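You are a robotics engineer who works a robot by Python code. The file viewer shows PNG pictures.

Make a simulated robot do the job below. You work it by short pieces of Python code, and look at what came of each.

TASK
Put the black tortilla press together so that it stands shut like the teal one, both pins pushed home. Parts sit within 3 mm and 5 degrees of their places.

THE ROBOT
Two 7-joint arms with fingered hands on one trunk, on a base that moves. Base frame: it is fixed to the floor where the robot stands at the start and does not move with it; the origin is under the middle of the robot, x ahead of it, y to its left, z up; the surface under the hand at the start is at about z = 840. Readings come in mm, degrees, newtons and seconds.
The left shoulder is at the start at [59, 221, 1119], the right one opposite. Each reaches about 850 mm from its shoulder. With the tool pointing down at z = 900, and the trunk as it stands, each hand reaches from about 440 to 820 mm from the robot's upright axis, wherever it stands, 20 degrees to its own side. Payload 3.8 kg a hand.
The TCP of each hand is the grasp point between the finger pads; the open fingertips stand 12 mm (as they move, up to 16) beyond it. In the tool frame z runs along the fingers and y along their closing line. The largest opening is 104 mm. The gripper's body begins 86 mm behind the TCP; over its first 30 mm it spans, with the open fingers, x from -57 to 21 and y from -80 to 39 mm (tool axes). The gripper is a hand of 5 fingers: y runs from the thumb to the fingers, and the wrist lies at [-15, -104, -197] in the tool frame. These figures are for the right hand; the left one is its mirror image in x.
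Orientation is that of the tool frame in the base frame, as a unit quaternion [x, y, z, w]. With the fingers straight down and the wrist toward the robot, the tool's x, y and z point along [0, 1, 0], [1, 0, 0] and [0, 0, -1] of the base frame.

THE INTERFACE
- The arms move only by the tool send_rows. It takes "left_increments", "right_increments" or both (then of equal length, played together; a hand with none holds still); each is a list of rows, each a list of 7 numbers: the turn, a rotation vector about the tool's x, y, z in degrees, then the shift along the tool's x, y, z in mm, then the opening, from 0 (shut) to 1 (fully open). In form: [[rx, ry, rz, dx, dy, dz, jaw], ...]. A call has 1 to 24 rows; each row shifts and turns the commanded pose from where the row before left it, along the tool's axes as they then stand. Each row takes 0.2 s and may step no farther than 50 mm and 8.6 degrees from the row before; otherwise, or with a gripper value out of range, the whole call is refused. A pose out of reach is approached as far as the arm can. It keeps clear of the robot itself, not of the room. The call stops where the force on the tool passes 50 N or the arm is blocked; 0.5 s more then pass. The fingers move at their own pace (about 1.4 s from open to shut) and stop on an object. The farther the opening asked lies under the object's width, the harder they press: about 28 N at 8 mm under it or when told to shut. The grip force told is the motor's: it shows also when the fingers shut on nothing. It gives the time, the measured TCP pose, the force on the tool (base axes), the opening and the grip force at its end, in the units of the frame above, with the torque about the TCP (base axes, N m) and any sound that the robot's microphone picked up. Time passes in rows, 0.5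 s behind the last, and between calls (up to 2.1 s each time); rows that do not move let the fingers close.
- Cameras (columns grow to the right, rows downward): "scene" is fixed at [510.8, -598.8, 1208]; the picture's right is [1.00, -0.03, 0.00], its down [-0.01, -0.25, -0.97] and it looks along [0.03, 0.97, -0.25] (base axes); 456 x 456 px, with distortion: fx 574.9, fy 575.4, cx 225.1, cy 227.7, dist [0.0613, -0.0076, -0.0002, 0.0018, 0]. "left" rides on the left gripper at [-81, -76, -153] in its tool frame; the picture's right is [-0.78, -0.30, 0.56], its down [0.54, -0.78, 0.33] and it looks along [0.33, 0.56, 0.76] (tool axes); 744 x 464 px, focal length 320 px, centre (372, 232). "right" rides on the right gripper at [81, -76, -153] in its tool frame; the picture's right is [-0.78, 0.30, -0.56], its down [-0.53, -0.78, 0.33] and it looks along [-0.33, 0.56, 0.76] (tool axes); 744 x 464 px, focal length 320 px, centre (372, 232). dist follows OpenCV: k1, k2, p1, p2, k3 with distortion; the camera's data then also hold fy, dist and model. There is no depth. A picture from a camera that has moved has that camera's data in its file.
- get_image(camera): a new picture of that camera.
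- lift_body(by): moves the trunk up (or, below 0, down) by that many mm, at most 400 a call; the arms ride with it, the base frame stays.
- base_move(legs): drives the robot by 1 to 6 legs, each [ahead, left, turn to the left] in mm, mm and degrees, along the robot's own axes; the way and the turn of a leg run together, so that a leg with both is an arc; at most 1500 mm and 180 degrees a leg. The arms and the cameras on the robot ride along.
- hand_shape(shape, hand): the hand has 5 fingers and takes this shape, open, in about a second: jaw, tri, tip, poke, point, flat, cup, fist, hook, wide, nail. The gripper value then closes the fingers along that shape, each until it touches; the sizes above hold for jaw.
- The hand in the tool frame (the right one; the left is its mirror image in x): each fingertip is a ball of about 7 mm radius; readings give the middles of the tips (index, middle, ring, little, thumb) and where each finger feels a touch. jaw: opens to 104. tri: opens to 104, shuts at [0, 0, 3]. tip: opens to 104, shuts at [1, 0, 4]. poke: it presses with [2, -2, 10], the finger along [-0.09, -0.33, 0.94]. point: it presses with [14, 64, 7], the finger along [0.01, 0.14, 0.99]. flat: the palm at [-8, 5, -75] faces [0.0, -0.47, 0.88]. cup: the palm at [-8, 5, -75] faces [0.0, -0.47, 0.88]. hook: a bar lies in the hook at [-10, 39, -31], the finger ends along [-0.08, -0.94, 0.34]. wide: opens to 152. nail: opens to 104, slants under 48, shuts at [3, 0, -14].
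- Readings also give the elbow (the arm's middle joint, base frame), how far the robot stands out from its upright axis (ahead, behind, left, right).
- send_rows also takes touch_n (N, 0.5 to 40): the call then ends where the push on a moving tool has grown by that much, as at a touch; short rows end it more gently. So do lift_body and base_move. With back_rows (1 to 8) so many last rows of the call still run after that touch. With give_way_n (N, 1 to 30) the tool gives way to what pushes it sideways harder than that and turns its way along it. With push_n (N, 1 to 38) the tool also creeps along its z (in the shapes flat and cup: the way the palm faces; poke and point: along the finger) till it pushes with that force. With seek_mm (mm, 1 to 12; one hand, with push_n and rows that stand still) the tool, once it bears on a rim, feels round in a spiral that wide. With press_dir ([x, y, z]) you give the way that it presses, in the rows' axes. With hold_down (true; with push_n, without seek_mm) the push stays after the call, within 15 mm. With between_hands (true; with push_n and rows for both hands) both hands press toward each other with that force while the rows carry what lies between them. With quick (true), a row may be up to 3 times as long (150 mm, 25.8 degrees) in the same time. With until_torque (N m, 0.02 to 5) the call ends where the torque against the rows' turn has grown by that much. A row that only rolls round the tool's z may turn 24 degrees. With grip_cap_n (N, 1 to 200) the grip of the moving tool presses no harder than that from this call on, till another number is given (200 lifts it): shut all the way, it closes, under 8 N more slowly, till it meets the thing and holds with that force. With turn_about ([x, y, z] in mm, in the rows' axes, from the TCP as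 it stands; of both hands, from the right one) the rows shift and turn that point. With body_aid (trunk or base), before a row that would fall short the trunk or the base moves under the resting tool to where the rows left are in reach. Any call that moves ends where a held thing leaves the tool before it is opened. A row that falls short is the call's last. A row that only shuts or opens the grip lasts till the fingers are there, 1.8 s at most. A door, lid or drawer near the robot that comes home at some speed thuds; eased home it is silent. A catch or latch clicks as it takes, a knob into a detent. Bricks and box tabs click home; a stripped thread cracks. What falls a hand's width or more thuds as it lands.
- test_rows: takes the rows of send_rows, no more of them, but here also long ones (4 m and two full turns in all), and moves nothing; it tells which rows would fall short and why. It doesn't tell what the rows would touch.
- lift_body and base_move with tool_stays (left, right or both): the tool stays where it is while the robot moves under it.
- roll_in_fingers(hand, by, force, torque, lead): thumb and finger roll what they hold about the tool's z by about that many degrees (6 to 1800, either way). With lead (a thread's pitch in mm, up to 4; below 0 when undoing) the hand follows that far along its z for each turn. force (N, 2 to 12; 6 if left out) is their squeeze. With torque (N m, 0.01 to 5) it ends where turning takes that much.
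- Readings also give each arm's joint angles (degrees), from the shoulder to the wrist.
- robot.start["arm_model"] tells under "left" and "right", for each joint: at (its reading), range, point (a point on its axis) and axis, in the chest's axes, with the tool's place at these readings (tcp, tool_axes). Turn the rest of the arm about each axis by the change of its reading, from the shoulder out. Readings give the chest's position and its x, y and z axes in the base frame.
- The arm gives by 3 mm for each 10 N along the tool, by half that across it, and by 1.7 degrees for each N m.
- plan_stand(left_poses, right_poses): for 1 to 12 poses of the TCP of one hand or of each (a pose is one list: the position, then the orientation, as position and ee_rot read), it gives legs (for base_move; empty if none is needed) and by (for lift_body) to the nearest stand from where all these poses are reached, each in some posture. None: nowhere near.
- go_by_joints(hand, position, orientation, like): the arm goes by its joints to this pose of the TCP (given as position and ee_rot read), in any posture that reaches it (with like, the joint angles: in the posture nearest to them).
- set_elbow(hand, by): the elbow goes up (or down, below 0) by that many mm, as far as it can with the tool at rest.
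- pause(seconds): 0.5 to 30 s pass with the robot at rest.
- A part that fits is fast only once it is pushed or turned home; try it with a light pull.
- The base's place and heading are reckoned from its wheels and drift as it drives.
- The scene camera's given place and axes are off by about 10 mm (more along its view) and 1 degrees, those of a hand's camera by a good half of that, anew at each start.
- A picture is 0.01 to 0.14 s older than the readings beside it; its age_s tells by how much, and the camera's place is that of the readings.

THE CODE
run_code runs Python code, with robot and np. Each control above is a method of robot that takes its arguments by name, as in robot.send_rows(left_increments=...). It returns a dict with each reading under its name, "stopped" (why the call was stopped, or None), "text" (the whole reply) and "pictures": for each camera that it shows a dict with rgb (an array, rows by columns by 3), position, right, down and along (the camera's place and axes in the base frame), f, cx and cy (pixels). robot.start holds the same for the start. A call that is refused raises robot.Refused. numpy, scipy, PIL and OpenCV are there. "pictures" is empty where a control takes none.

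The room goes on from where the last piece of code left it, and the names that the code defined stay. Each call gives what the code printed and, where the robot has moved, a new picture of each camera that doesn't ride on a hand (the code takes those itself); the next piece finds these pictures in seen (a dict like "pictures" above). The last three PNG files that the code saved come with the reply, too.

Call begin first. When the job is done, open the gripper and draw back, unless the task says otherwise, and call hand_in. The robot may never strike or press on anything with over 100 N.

Request:
begin()

```text
The code runs in /workdir/runs/start0.
t: 0.0
left_position: [374.7, 463.8, 1165.6]
left_ee_rot: [0.707, 0.707, 0.0, 0.0]
left_contact_force: [-0.3, 0.5, -0.4]
left_torque: [-0.02, -0.01, 0.01]
left_width: 103.9
left_gripper_force: 0.1
left_shape: jaw
left_fingertips: [[-6.3, 58.3, 2.9], [11.1, 59.0, 3.7], [27.3, 59.6, 0.3], [43.0, 56.8, -19.3], [-0.1, -58.9, 2.2]]
left_joint angles: [16.4, 80.7, 47.2, 108.1, 87.3, -107.9, 11.8]
left_elbow: [81.0, 511.2, 1095.2]
right_position: [537.5, -24.8, 1114.9]
right_ee_rot: [0.707, 0.707, 0.0, 0.001]
right_contact_force: [0.3, 0.0, -0.3]
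right_torque: [-0.02, 0.0, -0.01]
right_width: 103.7
right_gripper_force: 0.0
right_shape: jaw
right_fingertips: [[5.7, 57.7, 2.9], [-11.2, 58.6, 3.9], [-28.3, 58.8, 0.4], [-42.8, 56.9, -18.9], [0.0, -59.2, 1.9]]
right_joint angles: [106.1, 24.1, -65.1, 96.5, -117.2, 103.0, -116.9]
right_elbow: [332.5, -318.4, 1161.0]
trunk travel left (down, up): [-200.0, 256.0]
robot x, y, heading: [-3.5, -2.1, -0.1]
stands out: [614.0, 316.0, 573.0, 388.0]
chest position: [20.5, 0.4, 1126.0]
chest axes: [[0.9851, 0.0, -0.1721], [0.0, 1.0, -0.0001], [0.1721, 0.0001, 0.9851]]
at 0 s; pictures: scene
```

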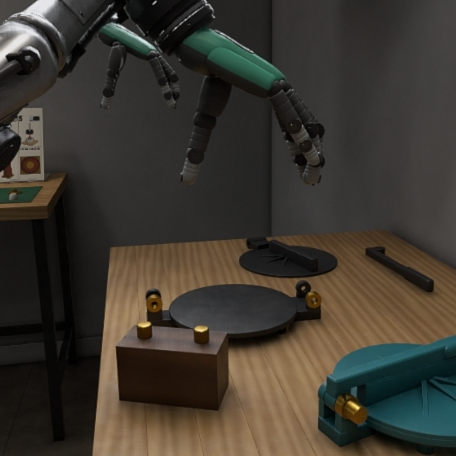

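```python
from PIL import Image
import json
print(robot.start.keys())
print(json.dumps(robot.start['arm_model'],default=str)[:3000])
def save(p,name,s=1):
    im=Image.fromarray(p['rgb'].astype(np.uint8))
    if s!=1: im=im.resize((int(im.width*s),int(im.height*s)),Image.LANCZOS)
    im.save(name)
r=robot.get_image(camera='right'); print(r.keys()); pr=r['pictures']['right']; print({k:v for k,v in pr.items() if k!='rgb'})
l=robot.get_image(camera='left'); pl=l['pictures']['left']
s=robot.get_image(camera='scene'); ps=s['pictures']['scene']; print({k:v for k,v in ps.items() if k!='rgb'})
save(pr,'r.png',1.5); save(pl,'l.png',1.5); save(ps,'s.png',2.5)
```

```text
dict_keys(['stopped', 'text', 't', 'left_position', 'left_ee_rot', 'left_contact_force', 'left_torque', 'left_width', 'left_gripper_force', 'left_shape', 'left_fingertips', 'left_joint angles', 'left_elbow', 'right_position', 'right_ee_rot', 'right_contact_force', 'right_torque', 'right_width', 'right_gripper_force', 'right_shape', 'right_fingertips', 'right_joint angles', 'right_elbow', 'trunk travel left (down, up)', 'robot x, y, heading', 'stands out', 'chest position', 'chest axes', 'pictures', 'arm_model'])
{"left": {"at": [16.43, 80.72, 47.16, 108.11, 87.29, -107.95, 11.77], "range": [[-66.0, 170.0], [-23.0, 147.0], [-147.0, 147.0], [2.0, 144.0], [-164.0, 164.0], [-115.0, 115.0], [-172.0, 172.0]], "point": [[39.7, 152.0, 0.2], [39.7, 221.0, 0.2], [43.7, 307.4, -13.3], [66.2, 512.7, -18.7], [114.8, 521.1, 78.6], [206.4, 477.7, 277.2], [246.6, 477.7, 239.7]], "axis": [[0.0, -1.0, -0.0001], [0.9591, 0.0, 0.283], [-0.0456, -0.9869, 0.1546], [0.8932, -0.1096, -0.4361], [-0.411, 0.1945, -0.8906], [-0.14, -0.9789, -0.1491], [-0.7303, 0.0004, 0.6831]], "slides": [false, false, false, false, false, false, false], "tcp":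 [343.3, 462.6, 100.9], "tool_axes": [[0.0006, 1.0, 0.0001], [0.9851, -0.0006, 0.1722], [0.1722, 0.0, -0.9851]]}, "right": {"at": [106.08, 24.07, -65.06, 96.52, -117.18, 102.98, -116.91], "range": [[-66.0, 170.0], [-23.0, 147.0], [-147.0, 147.0], [2.0, 144.0], [-164.0, 164.0], [-115.0, 115.0], [-172.0, 172.0]], "point": [[39.7, -152.2, 0.2], [39.7, -221.2, 0.2], [116.6, -257.0, 22.4], [302.9, -315.8, 89.1], [343.9, -233.8, 148.2], [374.5, -40.1, 254.3], [414.7, -40.1, 216.7]], "axis": [[0.0, -1.0, -0.0001], [0.2772, 0.0001, -0.9608], [0.8773, -0.4078, 0.2531], [-0.4166, -0.3852, 0.8235], [0.1372, 0.8688, 0.4758], [-0.6091, 0.4528, -0.6511], [0.7303, 0.0001, -0.6831]], "slides": [false, false, false, false, false, false, false], "tcp": [511.4, -25.0, 78.0], "tool_axes": [[0.0, 1.0, 0.0002], [0.9851, 0.0, 0.1722], [0.1722, 0.0002, -0.9851]]}}
dict_keys(['stopped', 'text', 'taken', 'pictures'])
{'position': array([ 461.8,   56. , 1267.4]), 'right': array([ 0.2951, -0.7764,  0.5569]), 'down': array([-0.7776, -0.5338, -0.3323]), 'along': array([ 0.5553, -0.3349, -0.7612]), 'f': 320.4, 'cx': 372.0, 'cy': 232.0, 'age_s': 0.026}
{'position': array([ 510.8, -598.8, 1208. ]), 'right': array([ 0.9995, -0.033 ,  0.    ]), 'down': array([-0.0082, -0.2475, -0.9689]), 'along': array([ 0.032 ,  0.9683, -0.2476]), 'f': 574.9, 'cx': 225.1, 'cy': 227.7, 'fy': 575.4, 'dist': array([ 0.0613, -0.0076, -0.0002,  0.0018,  0.    ]), 'model': 'radial', 'age_s': 0.023}
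at 0 s; pictures: r.png, l.png, s.png
```

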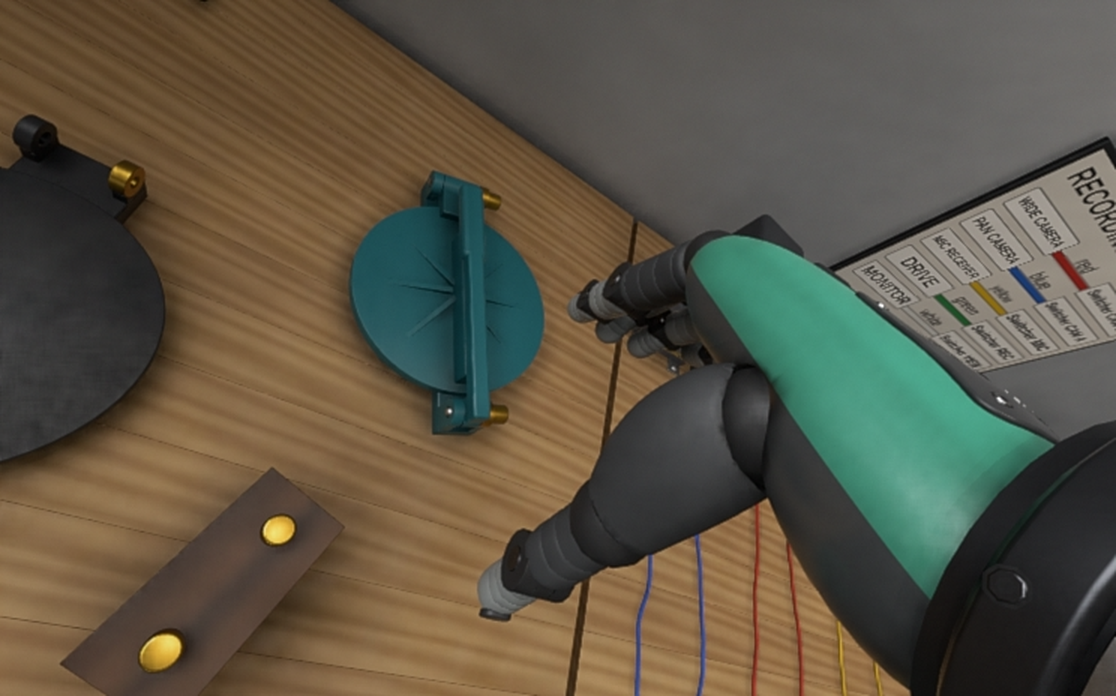

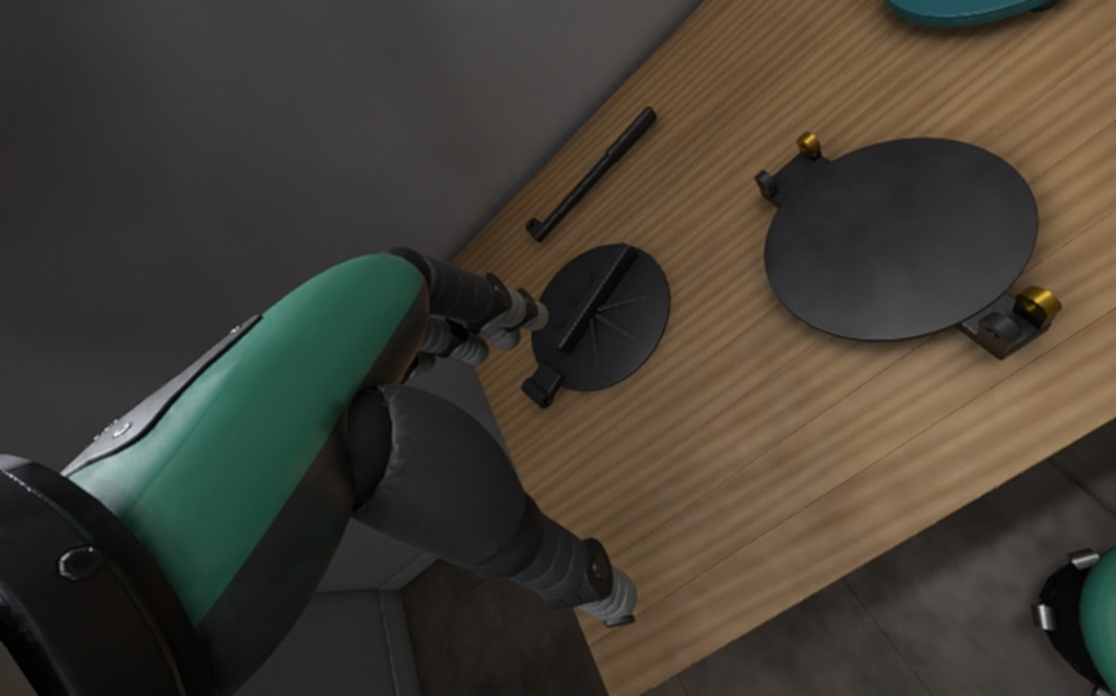

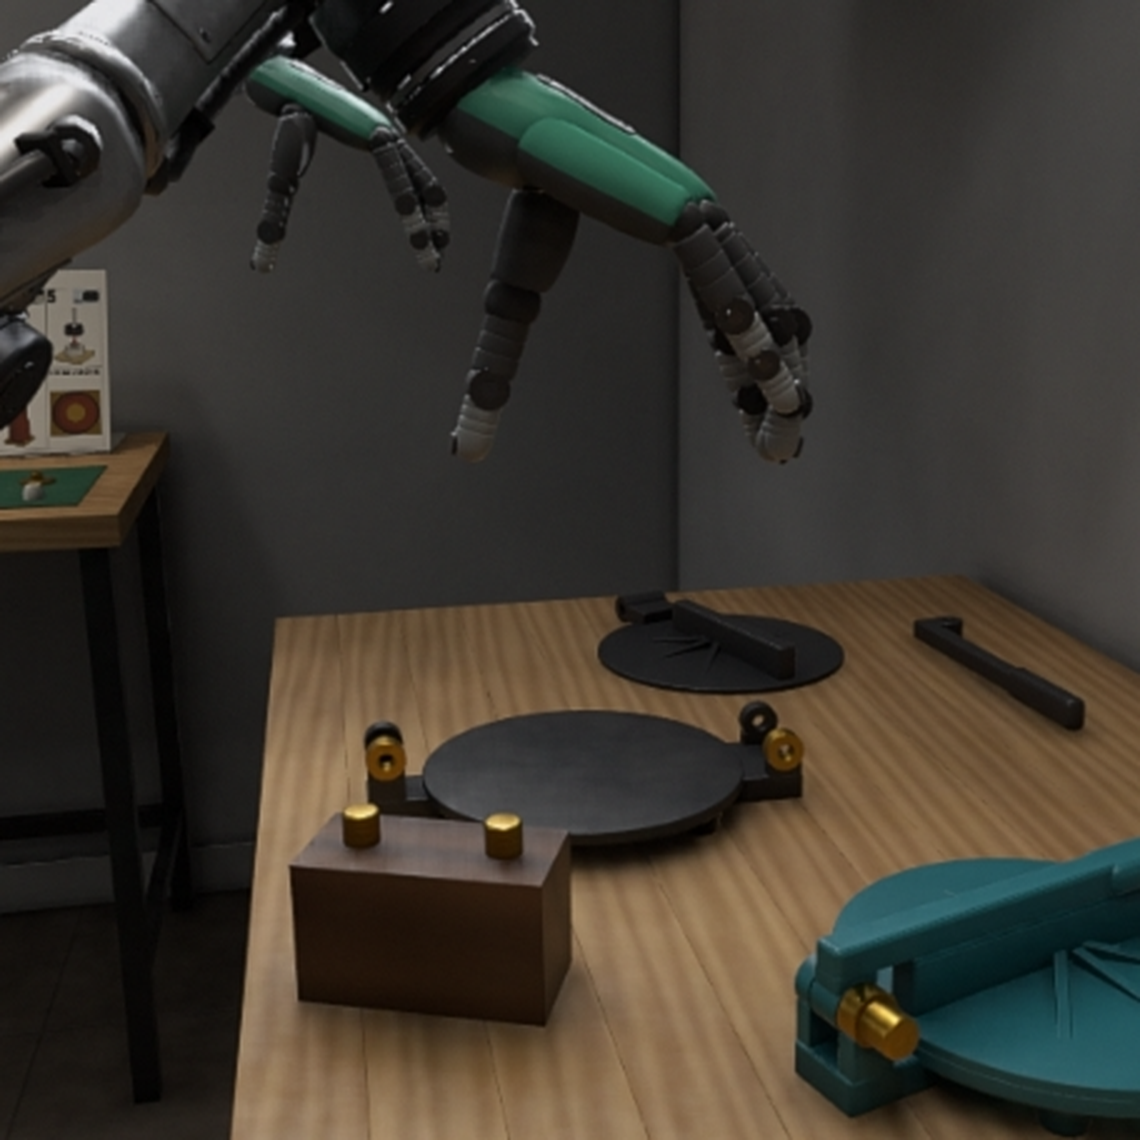

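```python
import cv2, pickle
from scipy.spatial.transform import Rotation as Rot
np.set_printoptions(precision=1,suppress=True,linewidth=160)
S=dict(robot.start)
def upd(r):
    for k,v in r.items():
        if k not in('pictures','text'): S[k]=v
    return r
def pose(h): return np.array(S[h+'_position'],float), Rot.from_quat(S[h+'_ee_rot'])
def ray(p,u,v):
    if 'dist' in p:
        K=np.array([[p['f'],0,p['cx']],[0,p.get('fy',p['f']),p['cy']],[0,0,1]])
        x,y=cv2.undistortPoints(np.array([[[u,v]]],float),K,np.array(p['dist'],float))[0,0]
    else: x,y=(u-p['cx'])/p['f'],(v-p['cy'])/p['f']
    d=np.array(p['along'])+x*np.array(p['right'])+y*np.array(p['down'])
    return np.array(p['position'],float),d/np.linalg.norm(d)
def onz(p,u,v,z):
    o,d=ray(p,u,v); return o+d*(z-o[2])/d[2]
def proj(p,X):
    X=np.atleast_2d(np.array(X,float))-p['position']
    c=np.stack([X@p['right'],X@p['down'],X@p['along']],1)
    if 'dist' in p:
        K=np.array([[p['f'],0,p['cx']],[0,p.get('fy',p['f']),p['cy']],[0,0,1]])
        return cv2.projectPoints(c,np.zeros(3),np.zeros(3),K,np.array(p['dist'],float))[0][:,0]
    return np.stack([p['cx']+p['f']*c[:,0]/c[:,2],p['cy']+p['f']*c[:,1]/c[:,2]],1)
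def tri(obs):
    A=np.zeros((3,3));b=np.zeros(3)
    for p,u,v in obs:
        o,d=ray(p,u,v);M=np.eye(3)-np.outer(d,d);A+=M;b+=M@o
    X=np.linalg.solve(A,b)
    return X,[float(np.round(np.linalg.norm(proj(p,X)[0]-[u,v]),1)) for p,u,v in obs]
P={'r0':pr,'l0':pl,'s0':ps}
def snap(cam,name,s=1.5):
    p=robot.get_image(camera=cam)['pictures'][cam]; P[name]=p
    if s: save(p,name+'.png',s)
    return p
def crop(name,u0,v0,u1,v1,s=4,out=None,gain=1.0,pts=None,grid=True):
    from PIL import ImageDraw
    p=P[name]; a=p['rgb'].astype(float)
    if gain!=1: a=255*(np.clip(a/255,0,1))**(1/gain)
    im=Image.fromarray(a.astype(np.uint8)).crop((u0,v0,u1,v1)).resize((int((u1-u0)*s),int((v1-v0)*s)),Image.BICUBIC)
    d=ImageDraw.Draw(im)
    if grid:
        st=10 if (u1-u0)<=160 else 20
        for u in range((u0//st+1)*st,u1,st):
            x=(u+.5-u0)*s; d.line([x,0,x,8],fill=(255,255,0)); d.text((x+2,8),str(u),fill=(255,255,0))
        for v in range((v0//st+1)*st,v1,st):
            y=(v+.5-v0)*s; d.line([0,y,8,y],fill=(255,255,0)); d.text((10,y-5),str(v),fill=(255,255,0))
    if pts is not None:
        for (u,v) in proj(p,pts):
            x=(u+.5-u0)*s;y=(v+.5-v0)*s; d.ellipse([x-1.5,y-1.5,x+1.5,y+1.5],fill=(255,0,0))
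    im.save(out or name+'_c.png'); return im
print('pinA',tri([(pr,160/1.5,651/1.5),(ps,360/2.5,810/2.5)]))
print('pinB',tri([(pr,279/1.5,529/1.5),(ps,504/2.5,820/2.5)]))
print('far brass',tri([(pr,127/1.5,179/1.5),(ps,783/2.5,748/2.5),(pl,808/1.5,145/1.5)]))
print('far black',tri([(pr,35/1.5,136/1.5),(ps,757/2.5,718/2.5),(pl,766/1.5,184/1.5)]))
print('near brass',tri([(ps,386/2.5,757/2.5),(pl,1037/1.5,305/1.5)]))
print('near black',tri([(ps,384/2.5,738/2.5),(pl,998/1.5,330/1.5)]))
print('plate lug',tri([(ps,640/2.5,604/2.5),(pl,538/1.5,392/1.5)]))
print('lever lug',tri([(ps,935/2.5,628/2.5),(pl,535/1.5,230/1.5)]))
print('lever end',tri([(ps,1075/2.5,708/2.5),(pl,650/1.5,113/1.5)]))
print('teal pin',tri([(pr,505/1.5,414/1.5),(ps,903/2.5,1036/2.5)]))
print(onz(pr,490/1.5,200/1.5,885))
```

```text
pinA (array([426.5,  49.7, 923.8]), [13.5, 6.4])
pinB (array([495.8,  32.1, 923.9]), [10.4, 6.8])
far brass (array([664.3, 241.3, 873.4]), [9.9, 7.9, 4.2])
far black (array([656. , 293.3, 873.5]), [10.8, 8.0, 4.5])
near brass (array([422.4, 218.1, 880.9]), [5.8, 9.6])
near black (array([418.8, 246.5, 882.2]), [5.6, 9.2])
plate lug (array([613.5, 638.3, 853.4]), [4.1, 4.9])
lever lug (array([857.5, 556.9, 852.5]), [3.9, 3.7])
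lever end (array([888.2, 332.9, 860.6]), [5.7, 4.9])
teal pin (array([655.9, -88.8, 881. ]), [5.9, 8.1])
[852.2  24.6 885. ]
at 0 s; pictures: none, as the robot has not moved
```

```python
JAW={'left':1.0,'right':1.0}
def mkrows(p0,R0,p1,R1,jaw,step=40,astep=7.5,n=None):
    dv=(R0.inv()*R1).as_rotvec(degrees=True); dp=np.array(p1,float)-p0
    if n is None: n=max(1,int(np.ceil(max(np.linalg.norm(dp)/step,np.linalg.norm(dv)/astep))))
    rows=[];R=R0
    for i in range(n):
        rows.append([*map(float,dv/n),*map(float,R.inv().apply(dp/n)),float(jaw)])
        R=R*Rot.from_rotvec(dv/n,degrees=True)
    return rows
def st(h):
    p,R=pose(h)
    print(h,'pos',p,'F',S[h+'_contact_force'],'T',S[h+'_torque'],'w',S[h+'_width'],'gf',S[h+'_gripper_force'],'stopped',S['stopped'],'t',S['t'])
def send(h,rows,**k):
    r=upd(robot.send_rows(**{h+'_increments':rows},**k)); JAW[h]=rows[-1][6]; return r
def goto(h,p1,R1=None,jaw=None,step=40,astep=7.5,q=False,**k):
    p0,R0=pose(h)
    if R1 is None:R1=R0
    if jaw is None: jaw=JAW[h]
    rows=mkrows(p0,R0,p1,R1,jaw,step,astep)
    for i in range(0,len(rows),24):
        r=send(h,rows[i:i+24],**k)
        if r['stopped']: break
    p,R=pose(h)
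    if not q:
        st(h); print('   err',p-np.array(p1),'ang %.1f'%np.degrees((R.inv()*R1).magnitude()))
    return r
def test(h,p1,R1,jaw=1):
    p0,R0=pose(h); r=robot.test_rows(**{h+'_increments':mkrows(p0,R0,p1,R1,jaw,n=6)}); print(r['text'][:900]); return r
Rdown=Rot.from_matrix(np.array([[0,1,0],[1,0,0],[0,0,-1]]).T)
def Rz(a): return Rot.from_euler('z',a,degrees=True)
def Ry(a): return Rot.from_euler('y',a,degrees=True)
def Rx(a): return Rot.from_euler('x',a,degrees=True)
CAM={}
for h,p in(('right',pr),('left',pl)):
    t,R=pose(h); CAM[h]=(R.inv().apply(p['position']-t), R.inv()*Rot.from_matrix(np.stack([p['right'],p['down'],p['along']],1)))
    print(CAM[h][0],np.round(CAM[h][1].as_matrix().T,3).tolist())
def lookpose(h,R,target,dist,uv=(300,200)):
    c,Rc=CAM[h]; d=np.array([(uv[0]-372)/320.4,(uv[1]-232)/320.4,1]);d/=np.linalg.norm(d)
    return np.array(target)-dist*(R*Rc).apply(d)-R.apply(c)
teal=np.array([750,-10,880.])
for a in (0,30,60):
  R=Rz(a)*Rdown; print(a,lookpose('right',R,teal,300,(250,200)))
```

```text
[  80.6  -75.5 -152.7] [[-0.777, 0.296, -0.555], [-0.533, -0.778, 0.332], [-0.334, 0.554, 0.762]]
[ -81.1  -73.7 -152.9] [[-0.776, -0.296, 0.558], [0.535, -0.776, 0.333], [0.334, 0.557, 0.761]]
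0 [680.5 -94.9 989.9]
30 [ 732.3 -118.2  989.9]
60 [ 788.8 -112.6  989.9]
at 0 s; pictures: none, as the robot has not moved
```

```python
goto('right',[640,-95,1010],Rdown); snap('right','r1')
goto('right',[730,-110,1000],Rz(35)*Rdown); snap('right','r2')
goto('right',[790,-80,1000],Rz(75)*Rdown); snap('right','r3')
```

```text
right pos [ 640.9  -95.4 1009. ] F [-0.3, 0.2, 0.7] T [-0.01, -0.02, -0.01] w 103.9 gf 0.1 stopped None t 1.6
   err [ 0.9 -0.4 -1. ] ang 0.1
right pos [ 706.8 -106.5 1001.4] F [-0.4, 0.3, 0.1] T [0.02, 0.03, 0.03] w 103.9 gf 0.1 stopped None t 2.9
   err [-23.2   3.5   1.4] ang 8.9
right pos [ 707.2 -106.5 1002.3] F [-0.5, 0.0, 0.0] T [-0.02, -0.01, 0.0] w 103.9 gf 0.1 stopped None t 3.5
   err [-82.8 -26.5   2.3] ang 48.2
at 4 s; pictures: scene, r1.png, r2.png, r3.png
```

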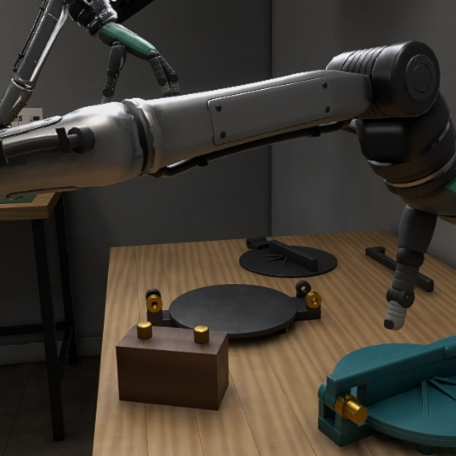

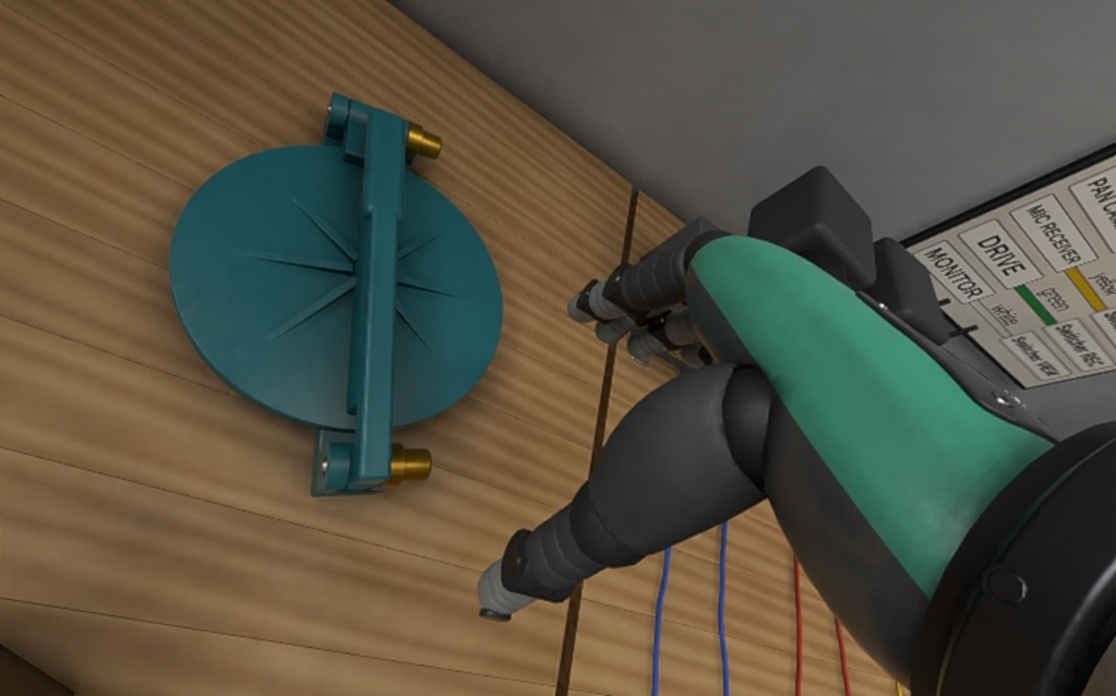

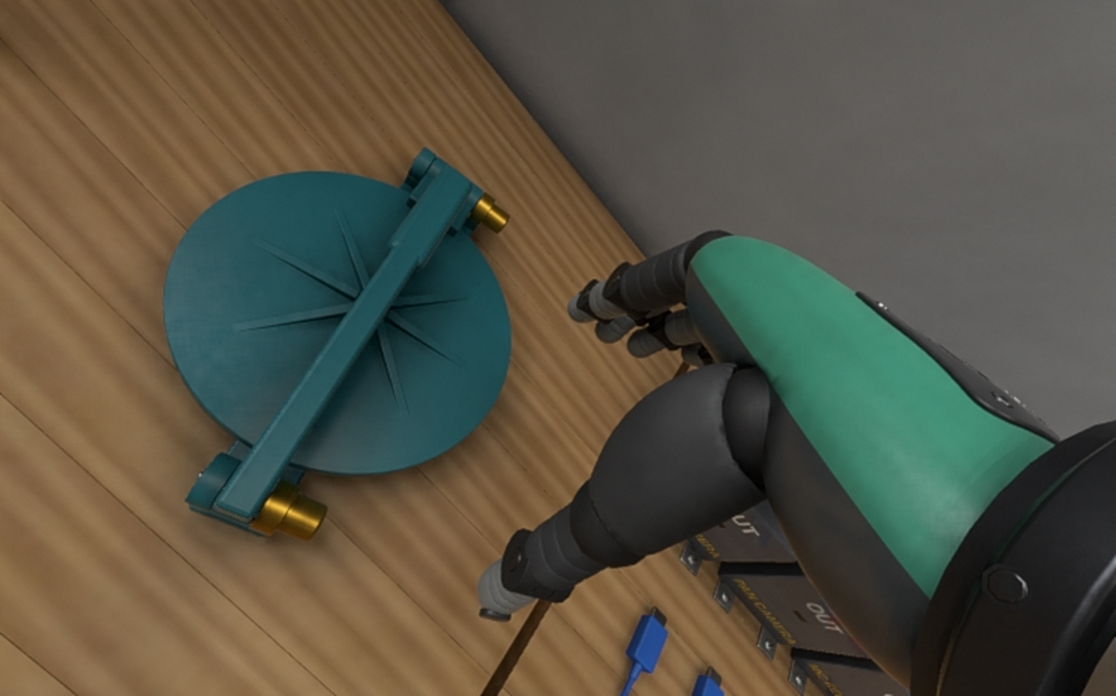

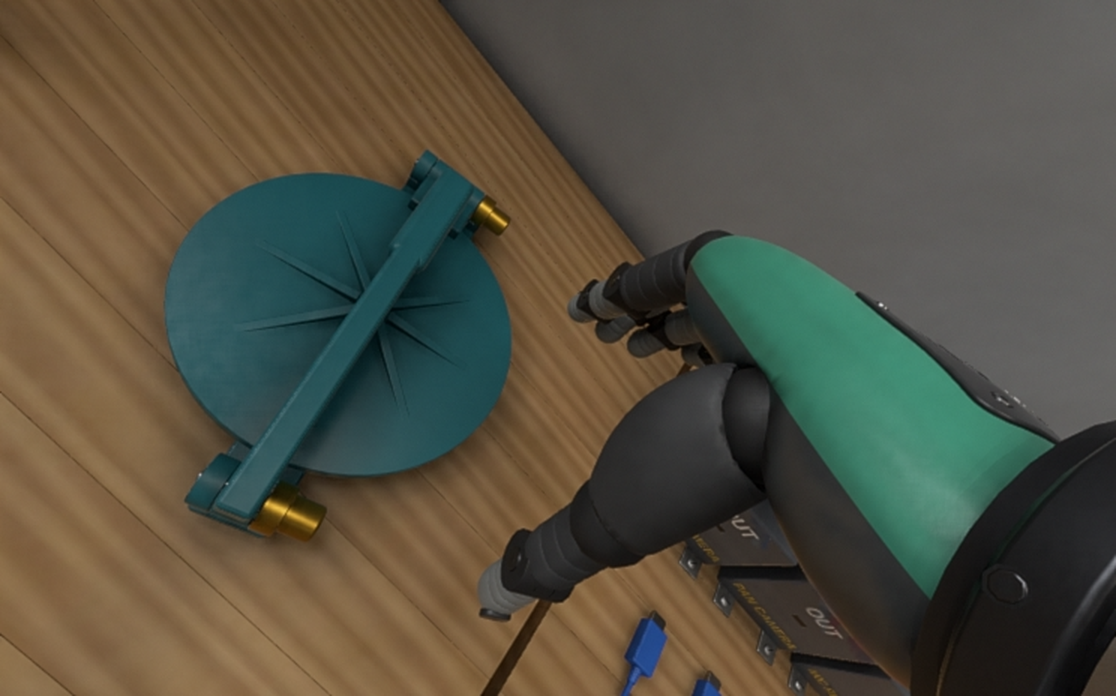

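```python
print({k:S[k] for k in ('right_joint angles','right_elbow','chest position','chest axes')})
test('right',[790,-80,1000],Rz(75)*Rdown)
crop('r1',180,40,320,130,7,out='a.png',gain=1.5)
crop('r1',180,260,320,350,7,out='b.png',gain=1.5)
crop('s0',300,320,456,456,7,out='c.png',gain=1.5)
```

```text
{'right_joint angles': [108.4, 25.7, -89.7, 58.6, -89.9, 60.6, -172.5], 'right_elbow': [331.9, -319.3, 1155.9], 'chest position': [20.7, 0.5, 1123.7], 'chest axes': [[0.9845, 0.0, -0.1754], [0.0, 1.0, 0.0], [0.1754, 0.0, 0.9845]]}
right hand would fall short: row 1, 2, 3, 4, 5, 6 (row 1: joint 7 at its end (1 is at the shoulder); short by 14.0 mm and 8.0 degrees; no clear posture reaches the last pose from here; it does with the base 200.0 mm ahead and 0.0 to the left; with body_aid the robot looks for a place from which the rows are in reach)
right fingertips at the last pose, as now bent (base frame): [[800.0, -23.0, 998.0], [817.0, -27.0, 997.0], [833.0, -31.0, 1001.0], [847.0, -37.0, 1020.0], [775.0, -138.0, 999.0]]
at 4 s; pictures: scene, a.png, b.png, c.png
```

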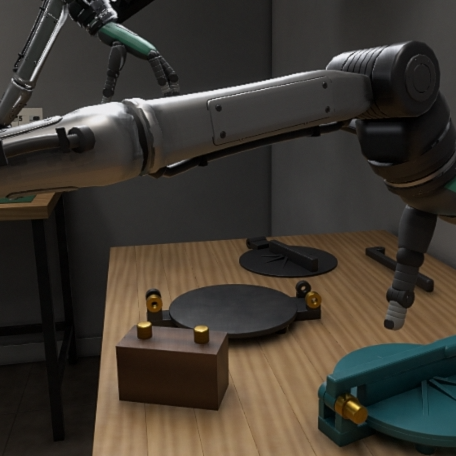

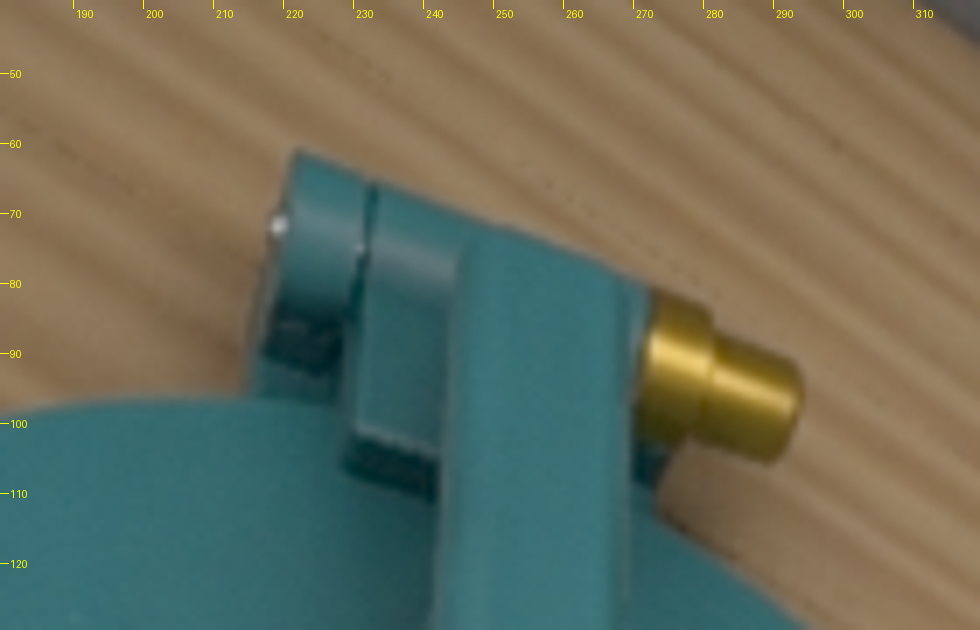

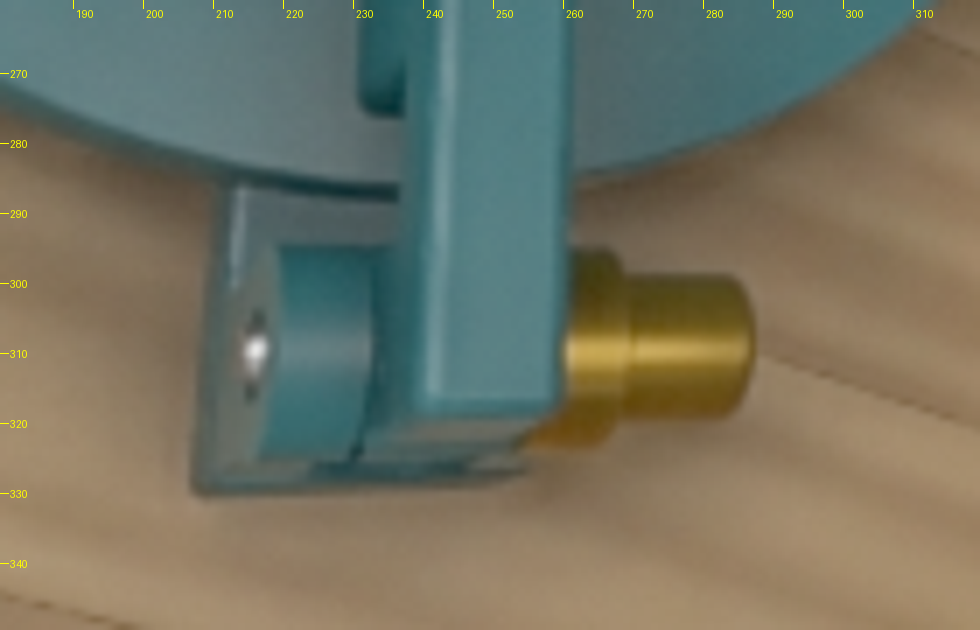

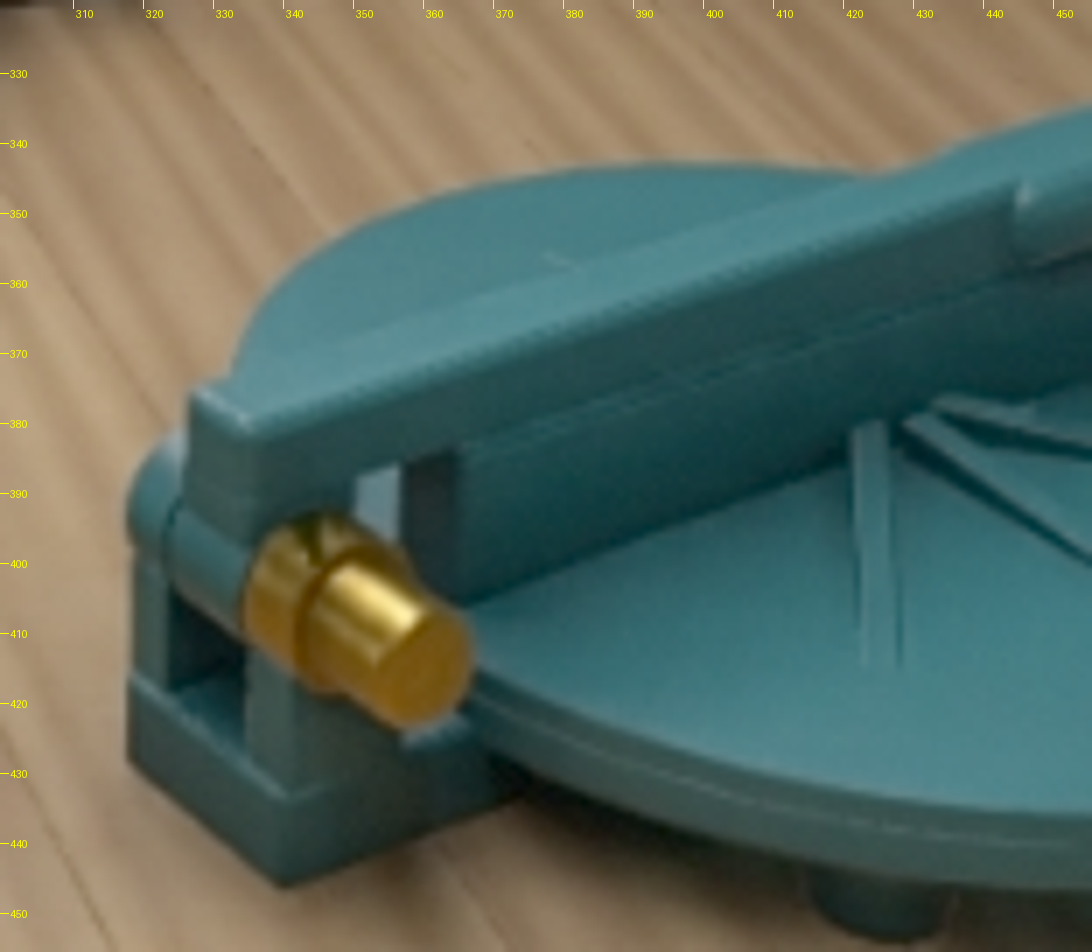

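```python
goto('right',[560,-60,1080],Rz(0)*Rdown)
for a in (0,-30):
  R=Rz(a)*Rdown; print(a,lookpose('left',R,[680,550,850],300,(490,200)))
goto('left',[600,620,1020],Rdown); snap('left','l1')
goto('left',[700,500,1000],Rdown); snap('left','l2')
print(S['left_joint angles'],S['stands out'])
```

```text
right pos [ 560.7  -58.2 1080.5] F [0.1, 1.0, 0.1] T [0.02, 0.01, -0.03] w 103.9 gf 0.0 stopped None t 5.6
   err [0.7 1.8 0.5] ang 0.4
0 [606.5 632.4 958.5]
-30 [657.6 658.1 958.5]
left pos [ 599.2  618.9 1019.2] F [0.2, -1.0, -0.6] T [0.02, -0.03, -0.01] w 103.9 gf 0.2 stopped None t 7.8
   err [-0.8 -1.1 -0.8] ang 0.1
left pos [701.9 498.7 998.8] F [0.6, 0.0, 1.2] T [0.03, -0.02, 0.0] w 104.0 gf 0.1 stopped None t 9.1
   err [ 1.9 -1.3 -1.2] ang 0.1
[-60.1, 141.7, 43.8, 26.0, 140.1, -55.5, -22.8] [778.0, 316.0, 562.0, 422.0]
at 9 s; pictures: scene, l1.png, l2.png
```

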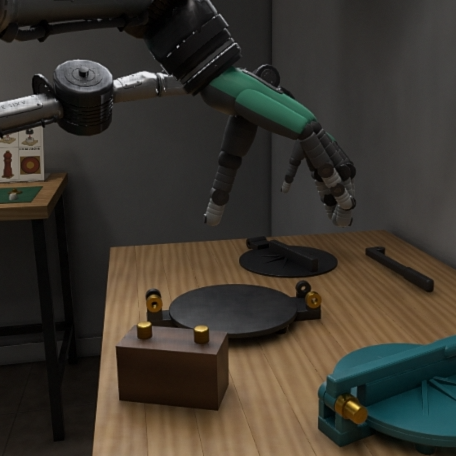

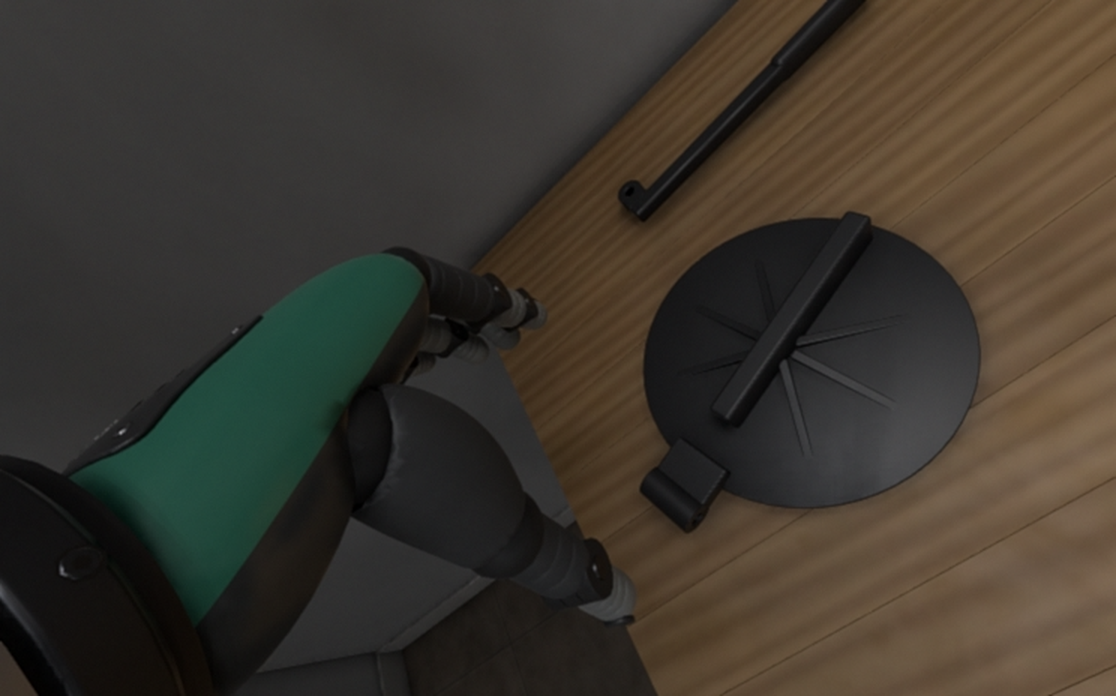

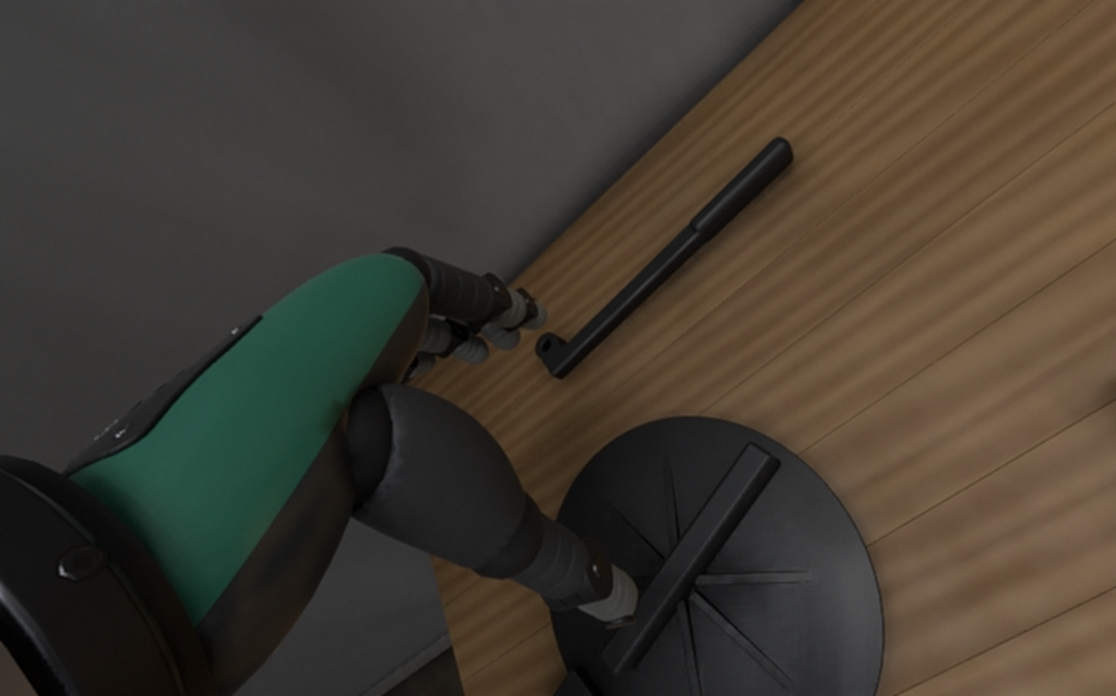

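```python
from scipy.optimize import least_squares
AM=robot.start['arm_model']
def chest(): return np.array(S['chest position']),np.array(S['chest axes']).T
def fk(h,q,ch=None,full=False):
    m=AM[h]; Rm=np.eye(3); t=np.zeros(3); pts=[]
    for i in range(7):
        a=np.array(m['axis'][i]);a=a/np.linalg.norm(a); p=np.array(m['point'][i])
        pts.append(Rm@p+t)
        Ri=Rot.from_rotvec(a*np.radians(q[i]-m['at'][i])).as_matrix()
        t=Rm@(p-Ri@p)+t; Rm=Rm@Ri
    c,C=ch or chest()
    pos=c+C@(Rm@np.array(m['tcp'])+t); Rt=C@Rm@np.array(m['tool_axes']).T
    if full: return pos,Rt,[c+C@p for p in pts]
    return pos,Rt
for h in('left','right'):
    p,R=fk(h,S[h+'_joint angles']); print(p,pose(h)[0],np.degrees((Rot.from_matrix(R).inv()*pose(h)[1]).magnitude()))
def ik(h,p,R,q0,ch=None,w=0.02):
    rg=np.array(AM[h]['range']);Rm=R.as_matrix();mid=rg.mean(1);hw=(rg[:,1]-rg[:,0])/2
    def f(q):
        pp,RR=fk(h,q,ch)
        return np.r_[pp-p,200*Rot.from_matrix(Rm.T@RR).as_rotvec(),w*50*((q-mid)/hw)**3]
    r=least_squares(f,np.clip(q0,rg[:,0]+1,rg[:,1]-1),bounds=(rg[:,0],rg[:,1]),max_nfev=60)
    q=r.x; return q,np.linalg.norm(r.fun[:6]),np.min(np.minimum(q-rg[:,0],rg[:,1]-q))
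def iks(h,p,R,ch=None,n=10,show=True):
    rg=np.array(AM[h]['range']);rs=np.random.RandomState(0);out=[]
    for i in range(n):
        q,e,m=ik(h,np.array(p,float),R,rs.uniform(rg[:,0],rg[:,1])*0.8,ch)
        if e<2 and all(np.abs(q-o[0]).max()>15 for o in out): out.append((q,m,fk(h,q,ch,True)[2][3]))
    out.sort(key=lambda o:-o[1])
    if show:
        for o in out: print('  q',o[0],'margin %.0f'%o[1],'elbow',o[2])
        if not out: print('  none')
    return out
def pq(p,R): return [*map(float,p),*map(float,R.as_quat())]
print(robot.plan_stand(left_poses=[pq([875,440,850],Rdown)])['text'])
print(robot.plan_stand(left_poses=[pq([875,440,850],Rdown),pq([680,520,865],Rz(15)*Rdown),pq([540,250,890],Rz(-80)*Rdown)],right_poses=[pq([664,200,878],Rx(45)*Rdown),pq([424,180,880],Rx(45)*Rdown),pq([427,50,915],Rx(-45)*Rdown)])['text'])
crop('l2',330,70,560,270,5,out='a.png',gain=1.8)
crop('l1',410,120,670,370,4,out='b.png',gain=1.8)
```

```text
[ 702.8  497.6 1001.2] [701.9 498.7 998.8] 0.13536748295432977
[ 560.5  -58.2 1081. ] [ 560.3  -57.9 1081. ] 0.22812063455586634
legs: [[225.0, 150.0, 0.0]]
by: 0.0
legs: [[150.0, 300.0, 0.0], [0.0, 0.0, -30.0]]
by: 0.0
at 9 s; pictures: scene, a.png, b.png
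```

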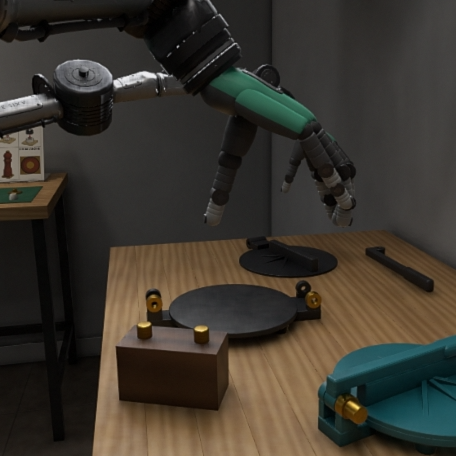

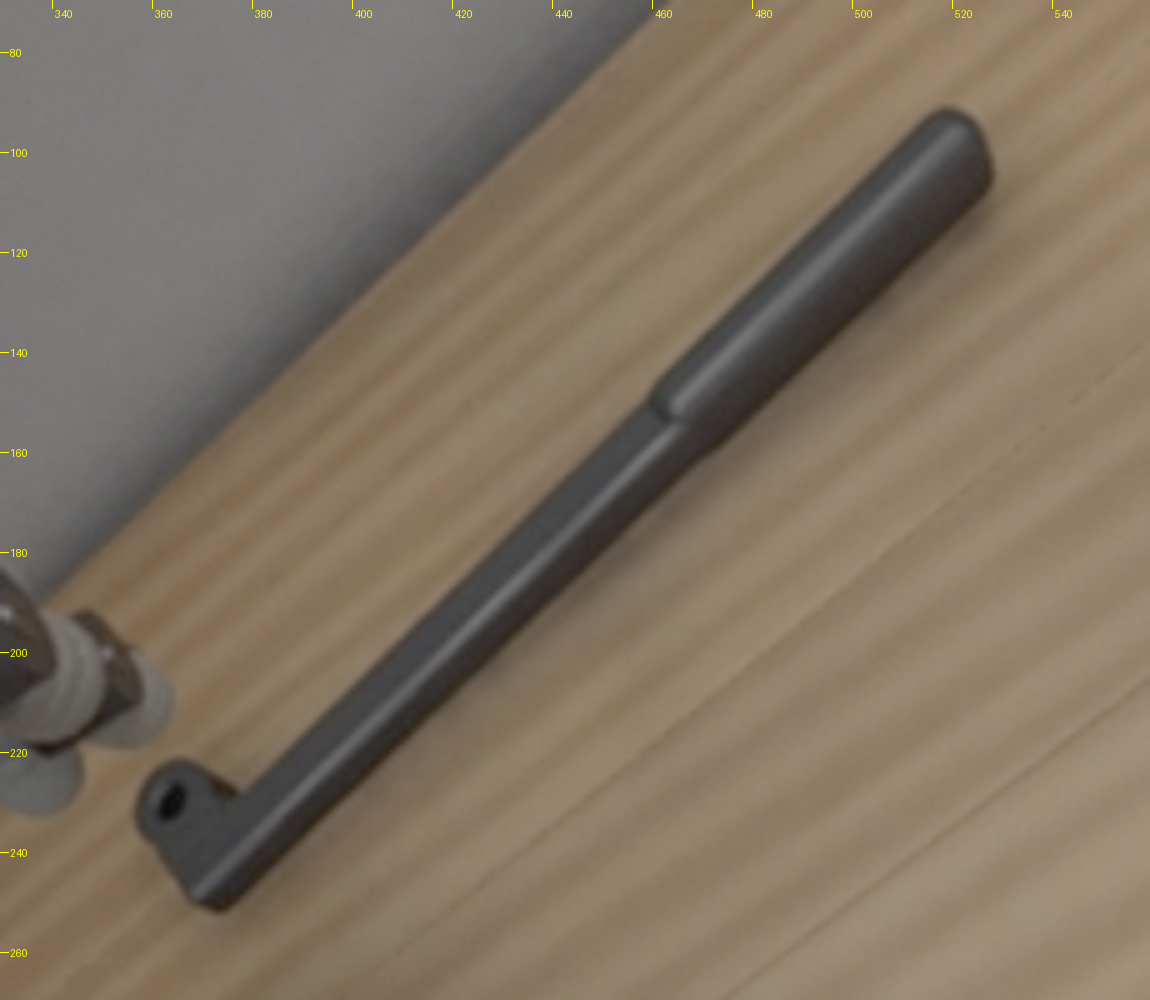

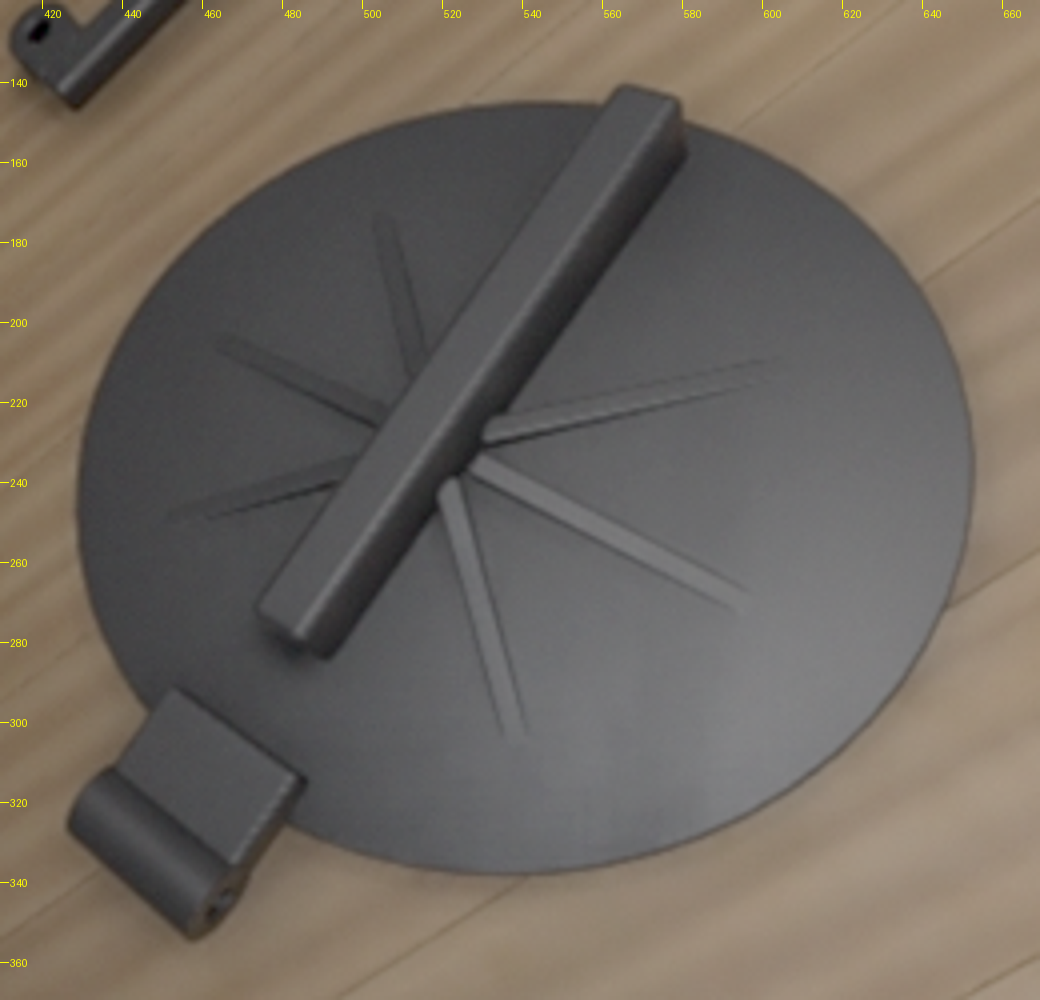

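```python
goto('left',[600,540,1060],Rdown); snap('left','l3',0)
iks('left',[480,340,1030],Rdown)
iks('left',[480,340,1030],Rz(-80)*Rdown)
iks('left',[480,340,1030],Rz(40)*Rdown)
print(S['left_joint angles'])
```

```text
left pos [ 599.4  540.4 1062.8] F [0.0, 0.5, 0.6] T [0.0, 0.04, 0.0] w 104.0 gf 0.0 stopped None t 11.0
   err [-0.6  0.4  2.8] ang 0.0
  q [  90.3   86.7  -60.8  120.5 -101.1   76.3 -145.5] margin 23 elbow [ 103.6  510.8 1126.5]
  q [  66.    85.1  -35.5  120.5 -102.5   78.4 -146. ] margin 23 elbow [ 107.4  510.2 1116. ]
  q [  16.3  110.2    3.8  120.5  -88.3   57.1 -143.8] margin 23 elbow [  77.1  494.1 1224.6]
  q [ 50.2  81.6 -18.1 120.5  75.2 -81.8  33.2] margin 23 elbow [ 114.2  508.2 1098.1]
  q [-16.6 117.8  24.   88.4 -29.2  75.  103.3] margin 29 elbow [ 148.9  473.3 1238.8]
  q [107.1  74.5 -81.1  88.4 -55.2  88.9 118.7] margin 26 elbow [ 163.8  494.4 1137.2]
  q [-29.7 110.   44.8  88.4 139.6 -79.8 -69.6] margin 24 elbow [ 151.4  488.  1198. ]
  q [ 77.3  69.6 -43.1  88.4 114.5 -96.9 -56.8] margin 18 elbow [ 179.   487.4 1092.8]
  q [146.3  -8.1 129.7  88.4  65.3  96.7  43.2] margin 15 elbow [ 274.5  202.  1318. ]
  q [ 145.7   -8.7  128.8   88.4 -113.8  -97.4 -137.2] margin 14 elbow [ 276.4  199.4 1315.6]
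  q [ -3.2 119.3  23.  121.9 -99.1  76.6 -93.6] margin 22 elbow [ 120.5  469.8 1262. ]
  q [ 116.2   76.4  -88.1  121.9 -114.6   98.5 -100.2] margin 16 elbow [ 152.4  497.6 1147.7]
  q [109.   76.3 -80.3 121.9  64.3 -99.9  79.1] margin 15 elbow [ 154.9  497.4 1139.7]
  q [ 58.8 -21.1  22.5 121.9 127.3 111.8 165.7] margin 2 elbow [285.6 126.  958.3]
  q [  57.1  -16.9   19.9  121.9  -48.8 -115.   -11.5] margin 0 elbow [285.2 145.5 947.8]
[-27.9, 121.2, 30.3, 59.9, 124.9, -56.2, -14.1]
at 11 s; pictures: scene
```

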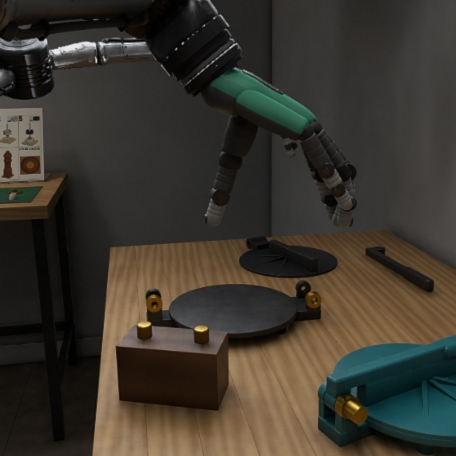

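```python
goto('right',[480,-150,1100],Rdown,q=True)
B=np.array([540,250,870.])
i=4
for yaw,dist in ((0,360),(35,340),(-35,340),(-70,340)):
    R=Rz(yaw)*Rdown; p=lookpose('left',R,B,dist,(510,200)); print(p)
    goto('left',p,R); snap('left','l%d'%i,1.5); print(S['left_joint angles']); i+=1
```

```text
[ 446.9  348.6 1035.6]
left pos [ 447.3  349.4 1036.3] F [0.4, -0.8, -0.3] T [-0.01, 0.03, -0.01] w 104.0 gf 0.0 stopped None t 14.3
   err [0.4 0.8 0.7] ang 0.2
[41.0, 104.8, -15.7, 125.6, 89.7, -64.0, 34.4]
[ 415.3  281.9 1017.9]
left pos [ 414.4  283.  1014.8] F [0.1, 1.5, 0.2] T [-0.01, -0.03, -0.02] w 104.0 gf 0.0 stopped None t 16.6
   err [-0.9  1.1 -3.1] ang 0.5
[6.7, 120.2, 18.9, 138.5, 82.8, -76.9, 94.6]
[ 527.3  378.  1017.9]
left pos [ 528.6  376.7 1020.1] F [-0.5, 0.6, 0.5] T [0.0, -0.02, 0.03] w 104.0 gf 0.1 stopped None t 19.0
   err [ 1.3 -1.3  2.2] ang 0.4
[-12.2, 108.6, 25.2, 95.1, 123.3, -56.3, -26.8]
[ 603.   362.2 1017.9]
left pos [ 605.3  362.9 1016. ] F [-0.1, -0.1, -0.9] T [0.05, 0.02, -0.03] w 104.0 gf 0.1 stopped None t 21.0
   err [ 2.3  0.7 -1.9] ang 0.2
[-49.8, 133.2, 47.7, 51.2, 153.3, -78.9, -77.7]
at 21 s; pictures: scene, l5.png, l6.png, l7.png
```

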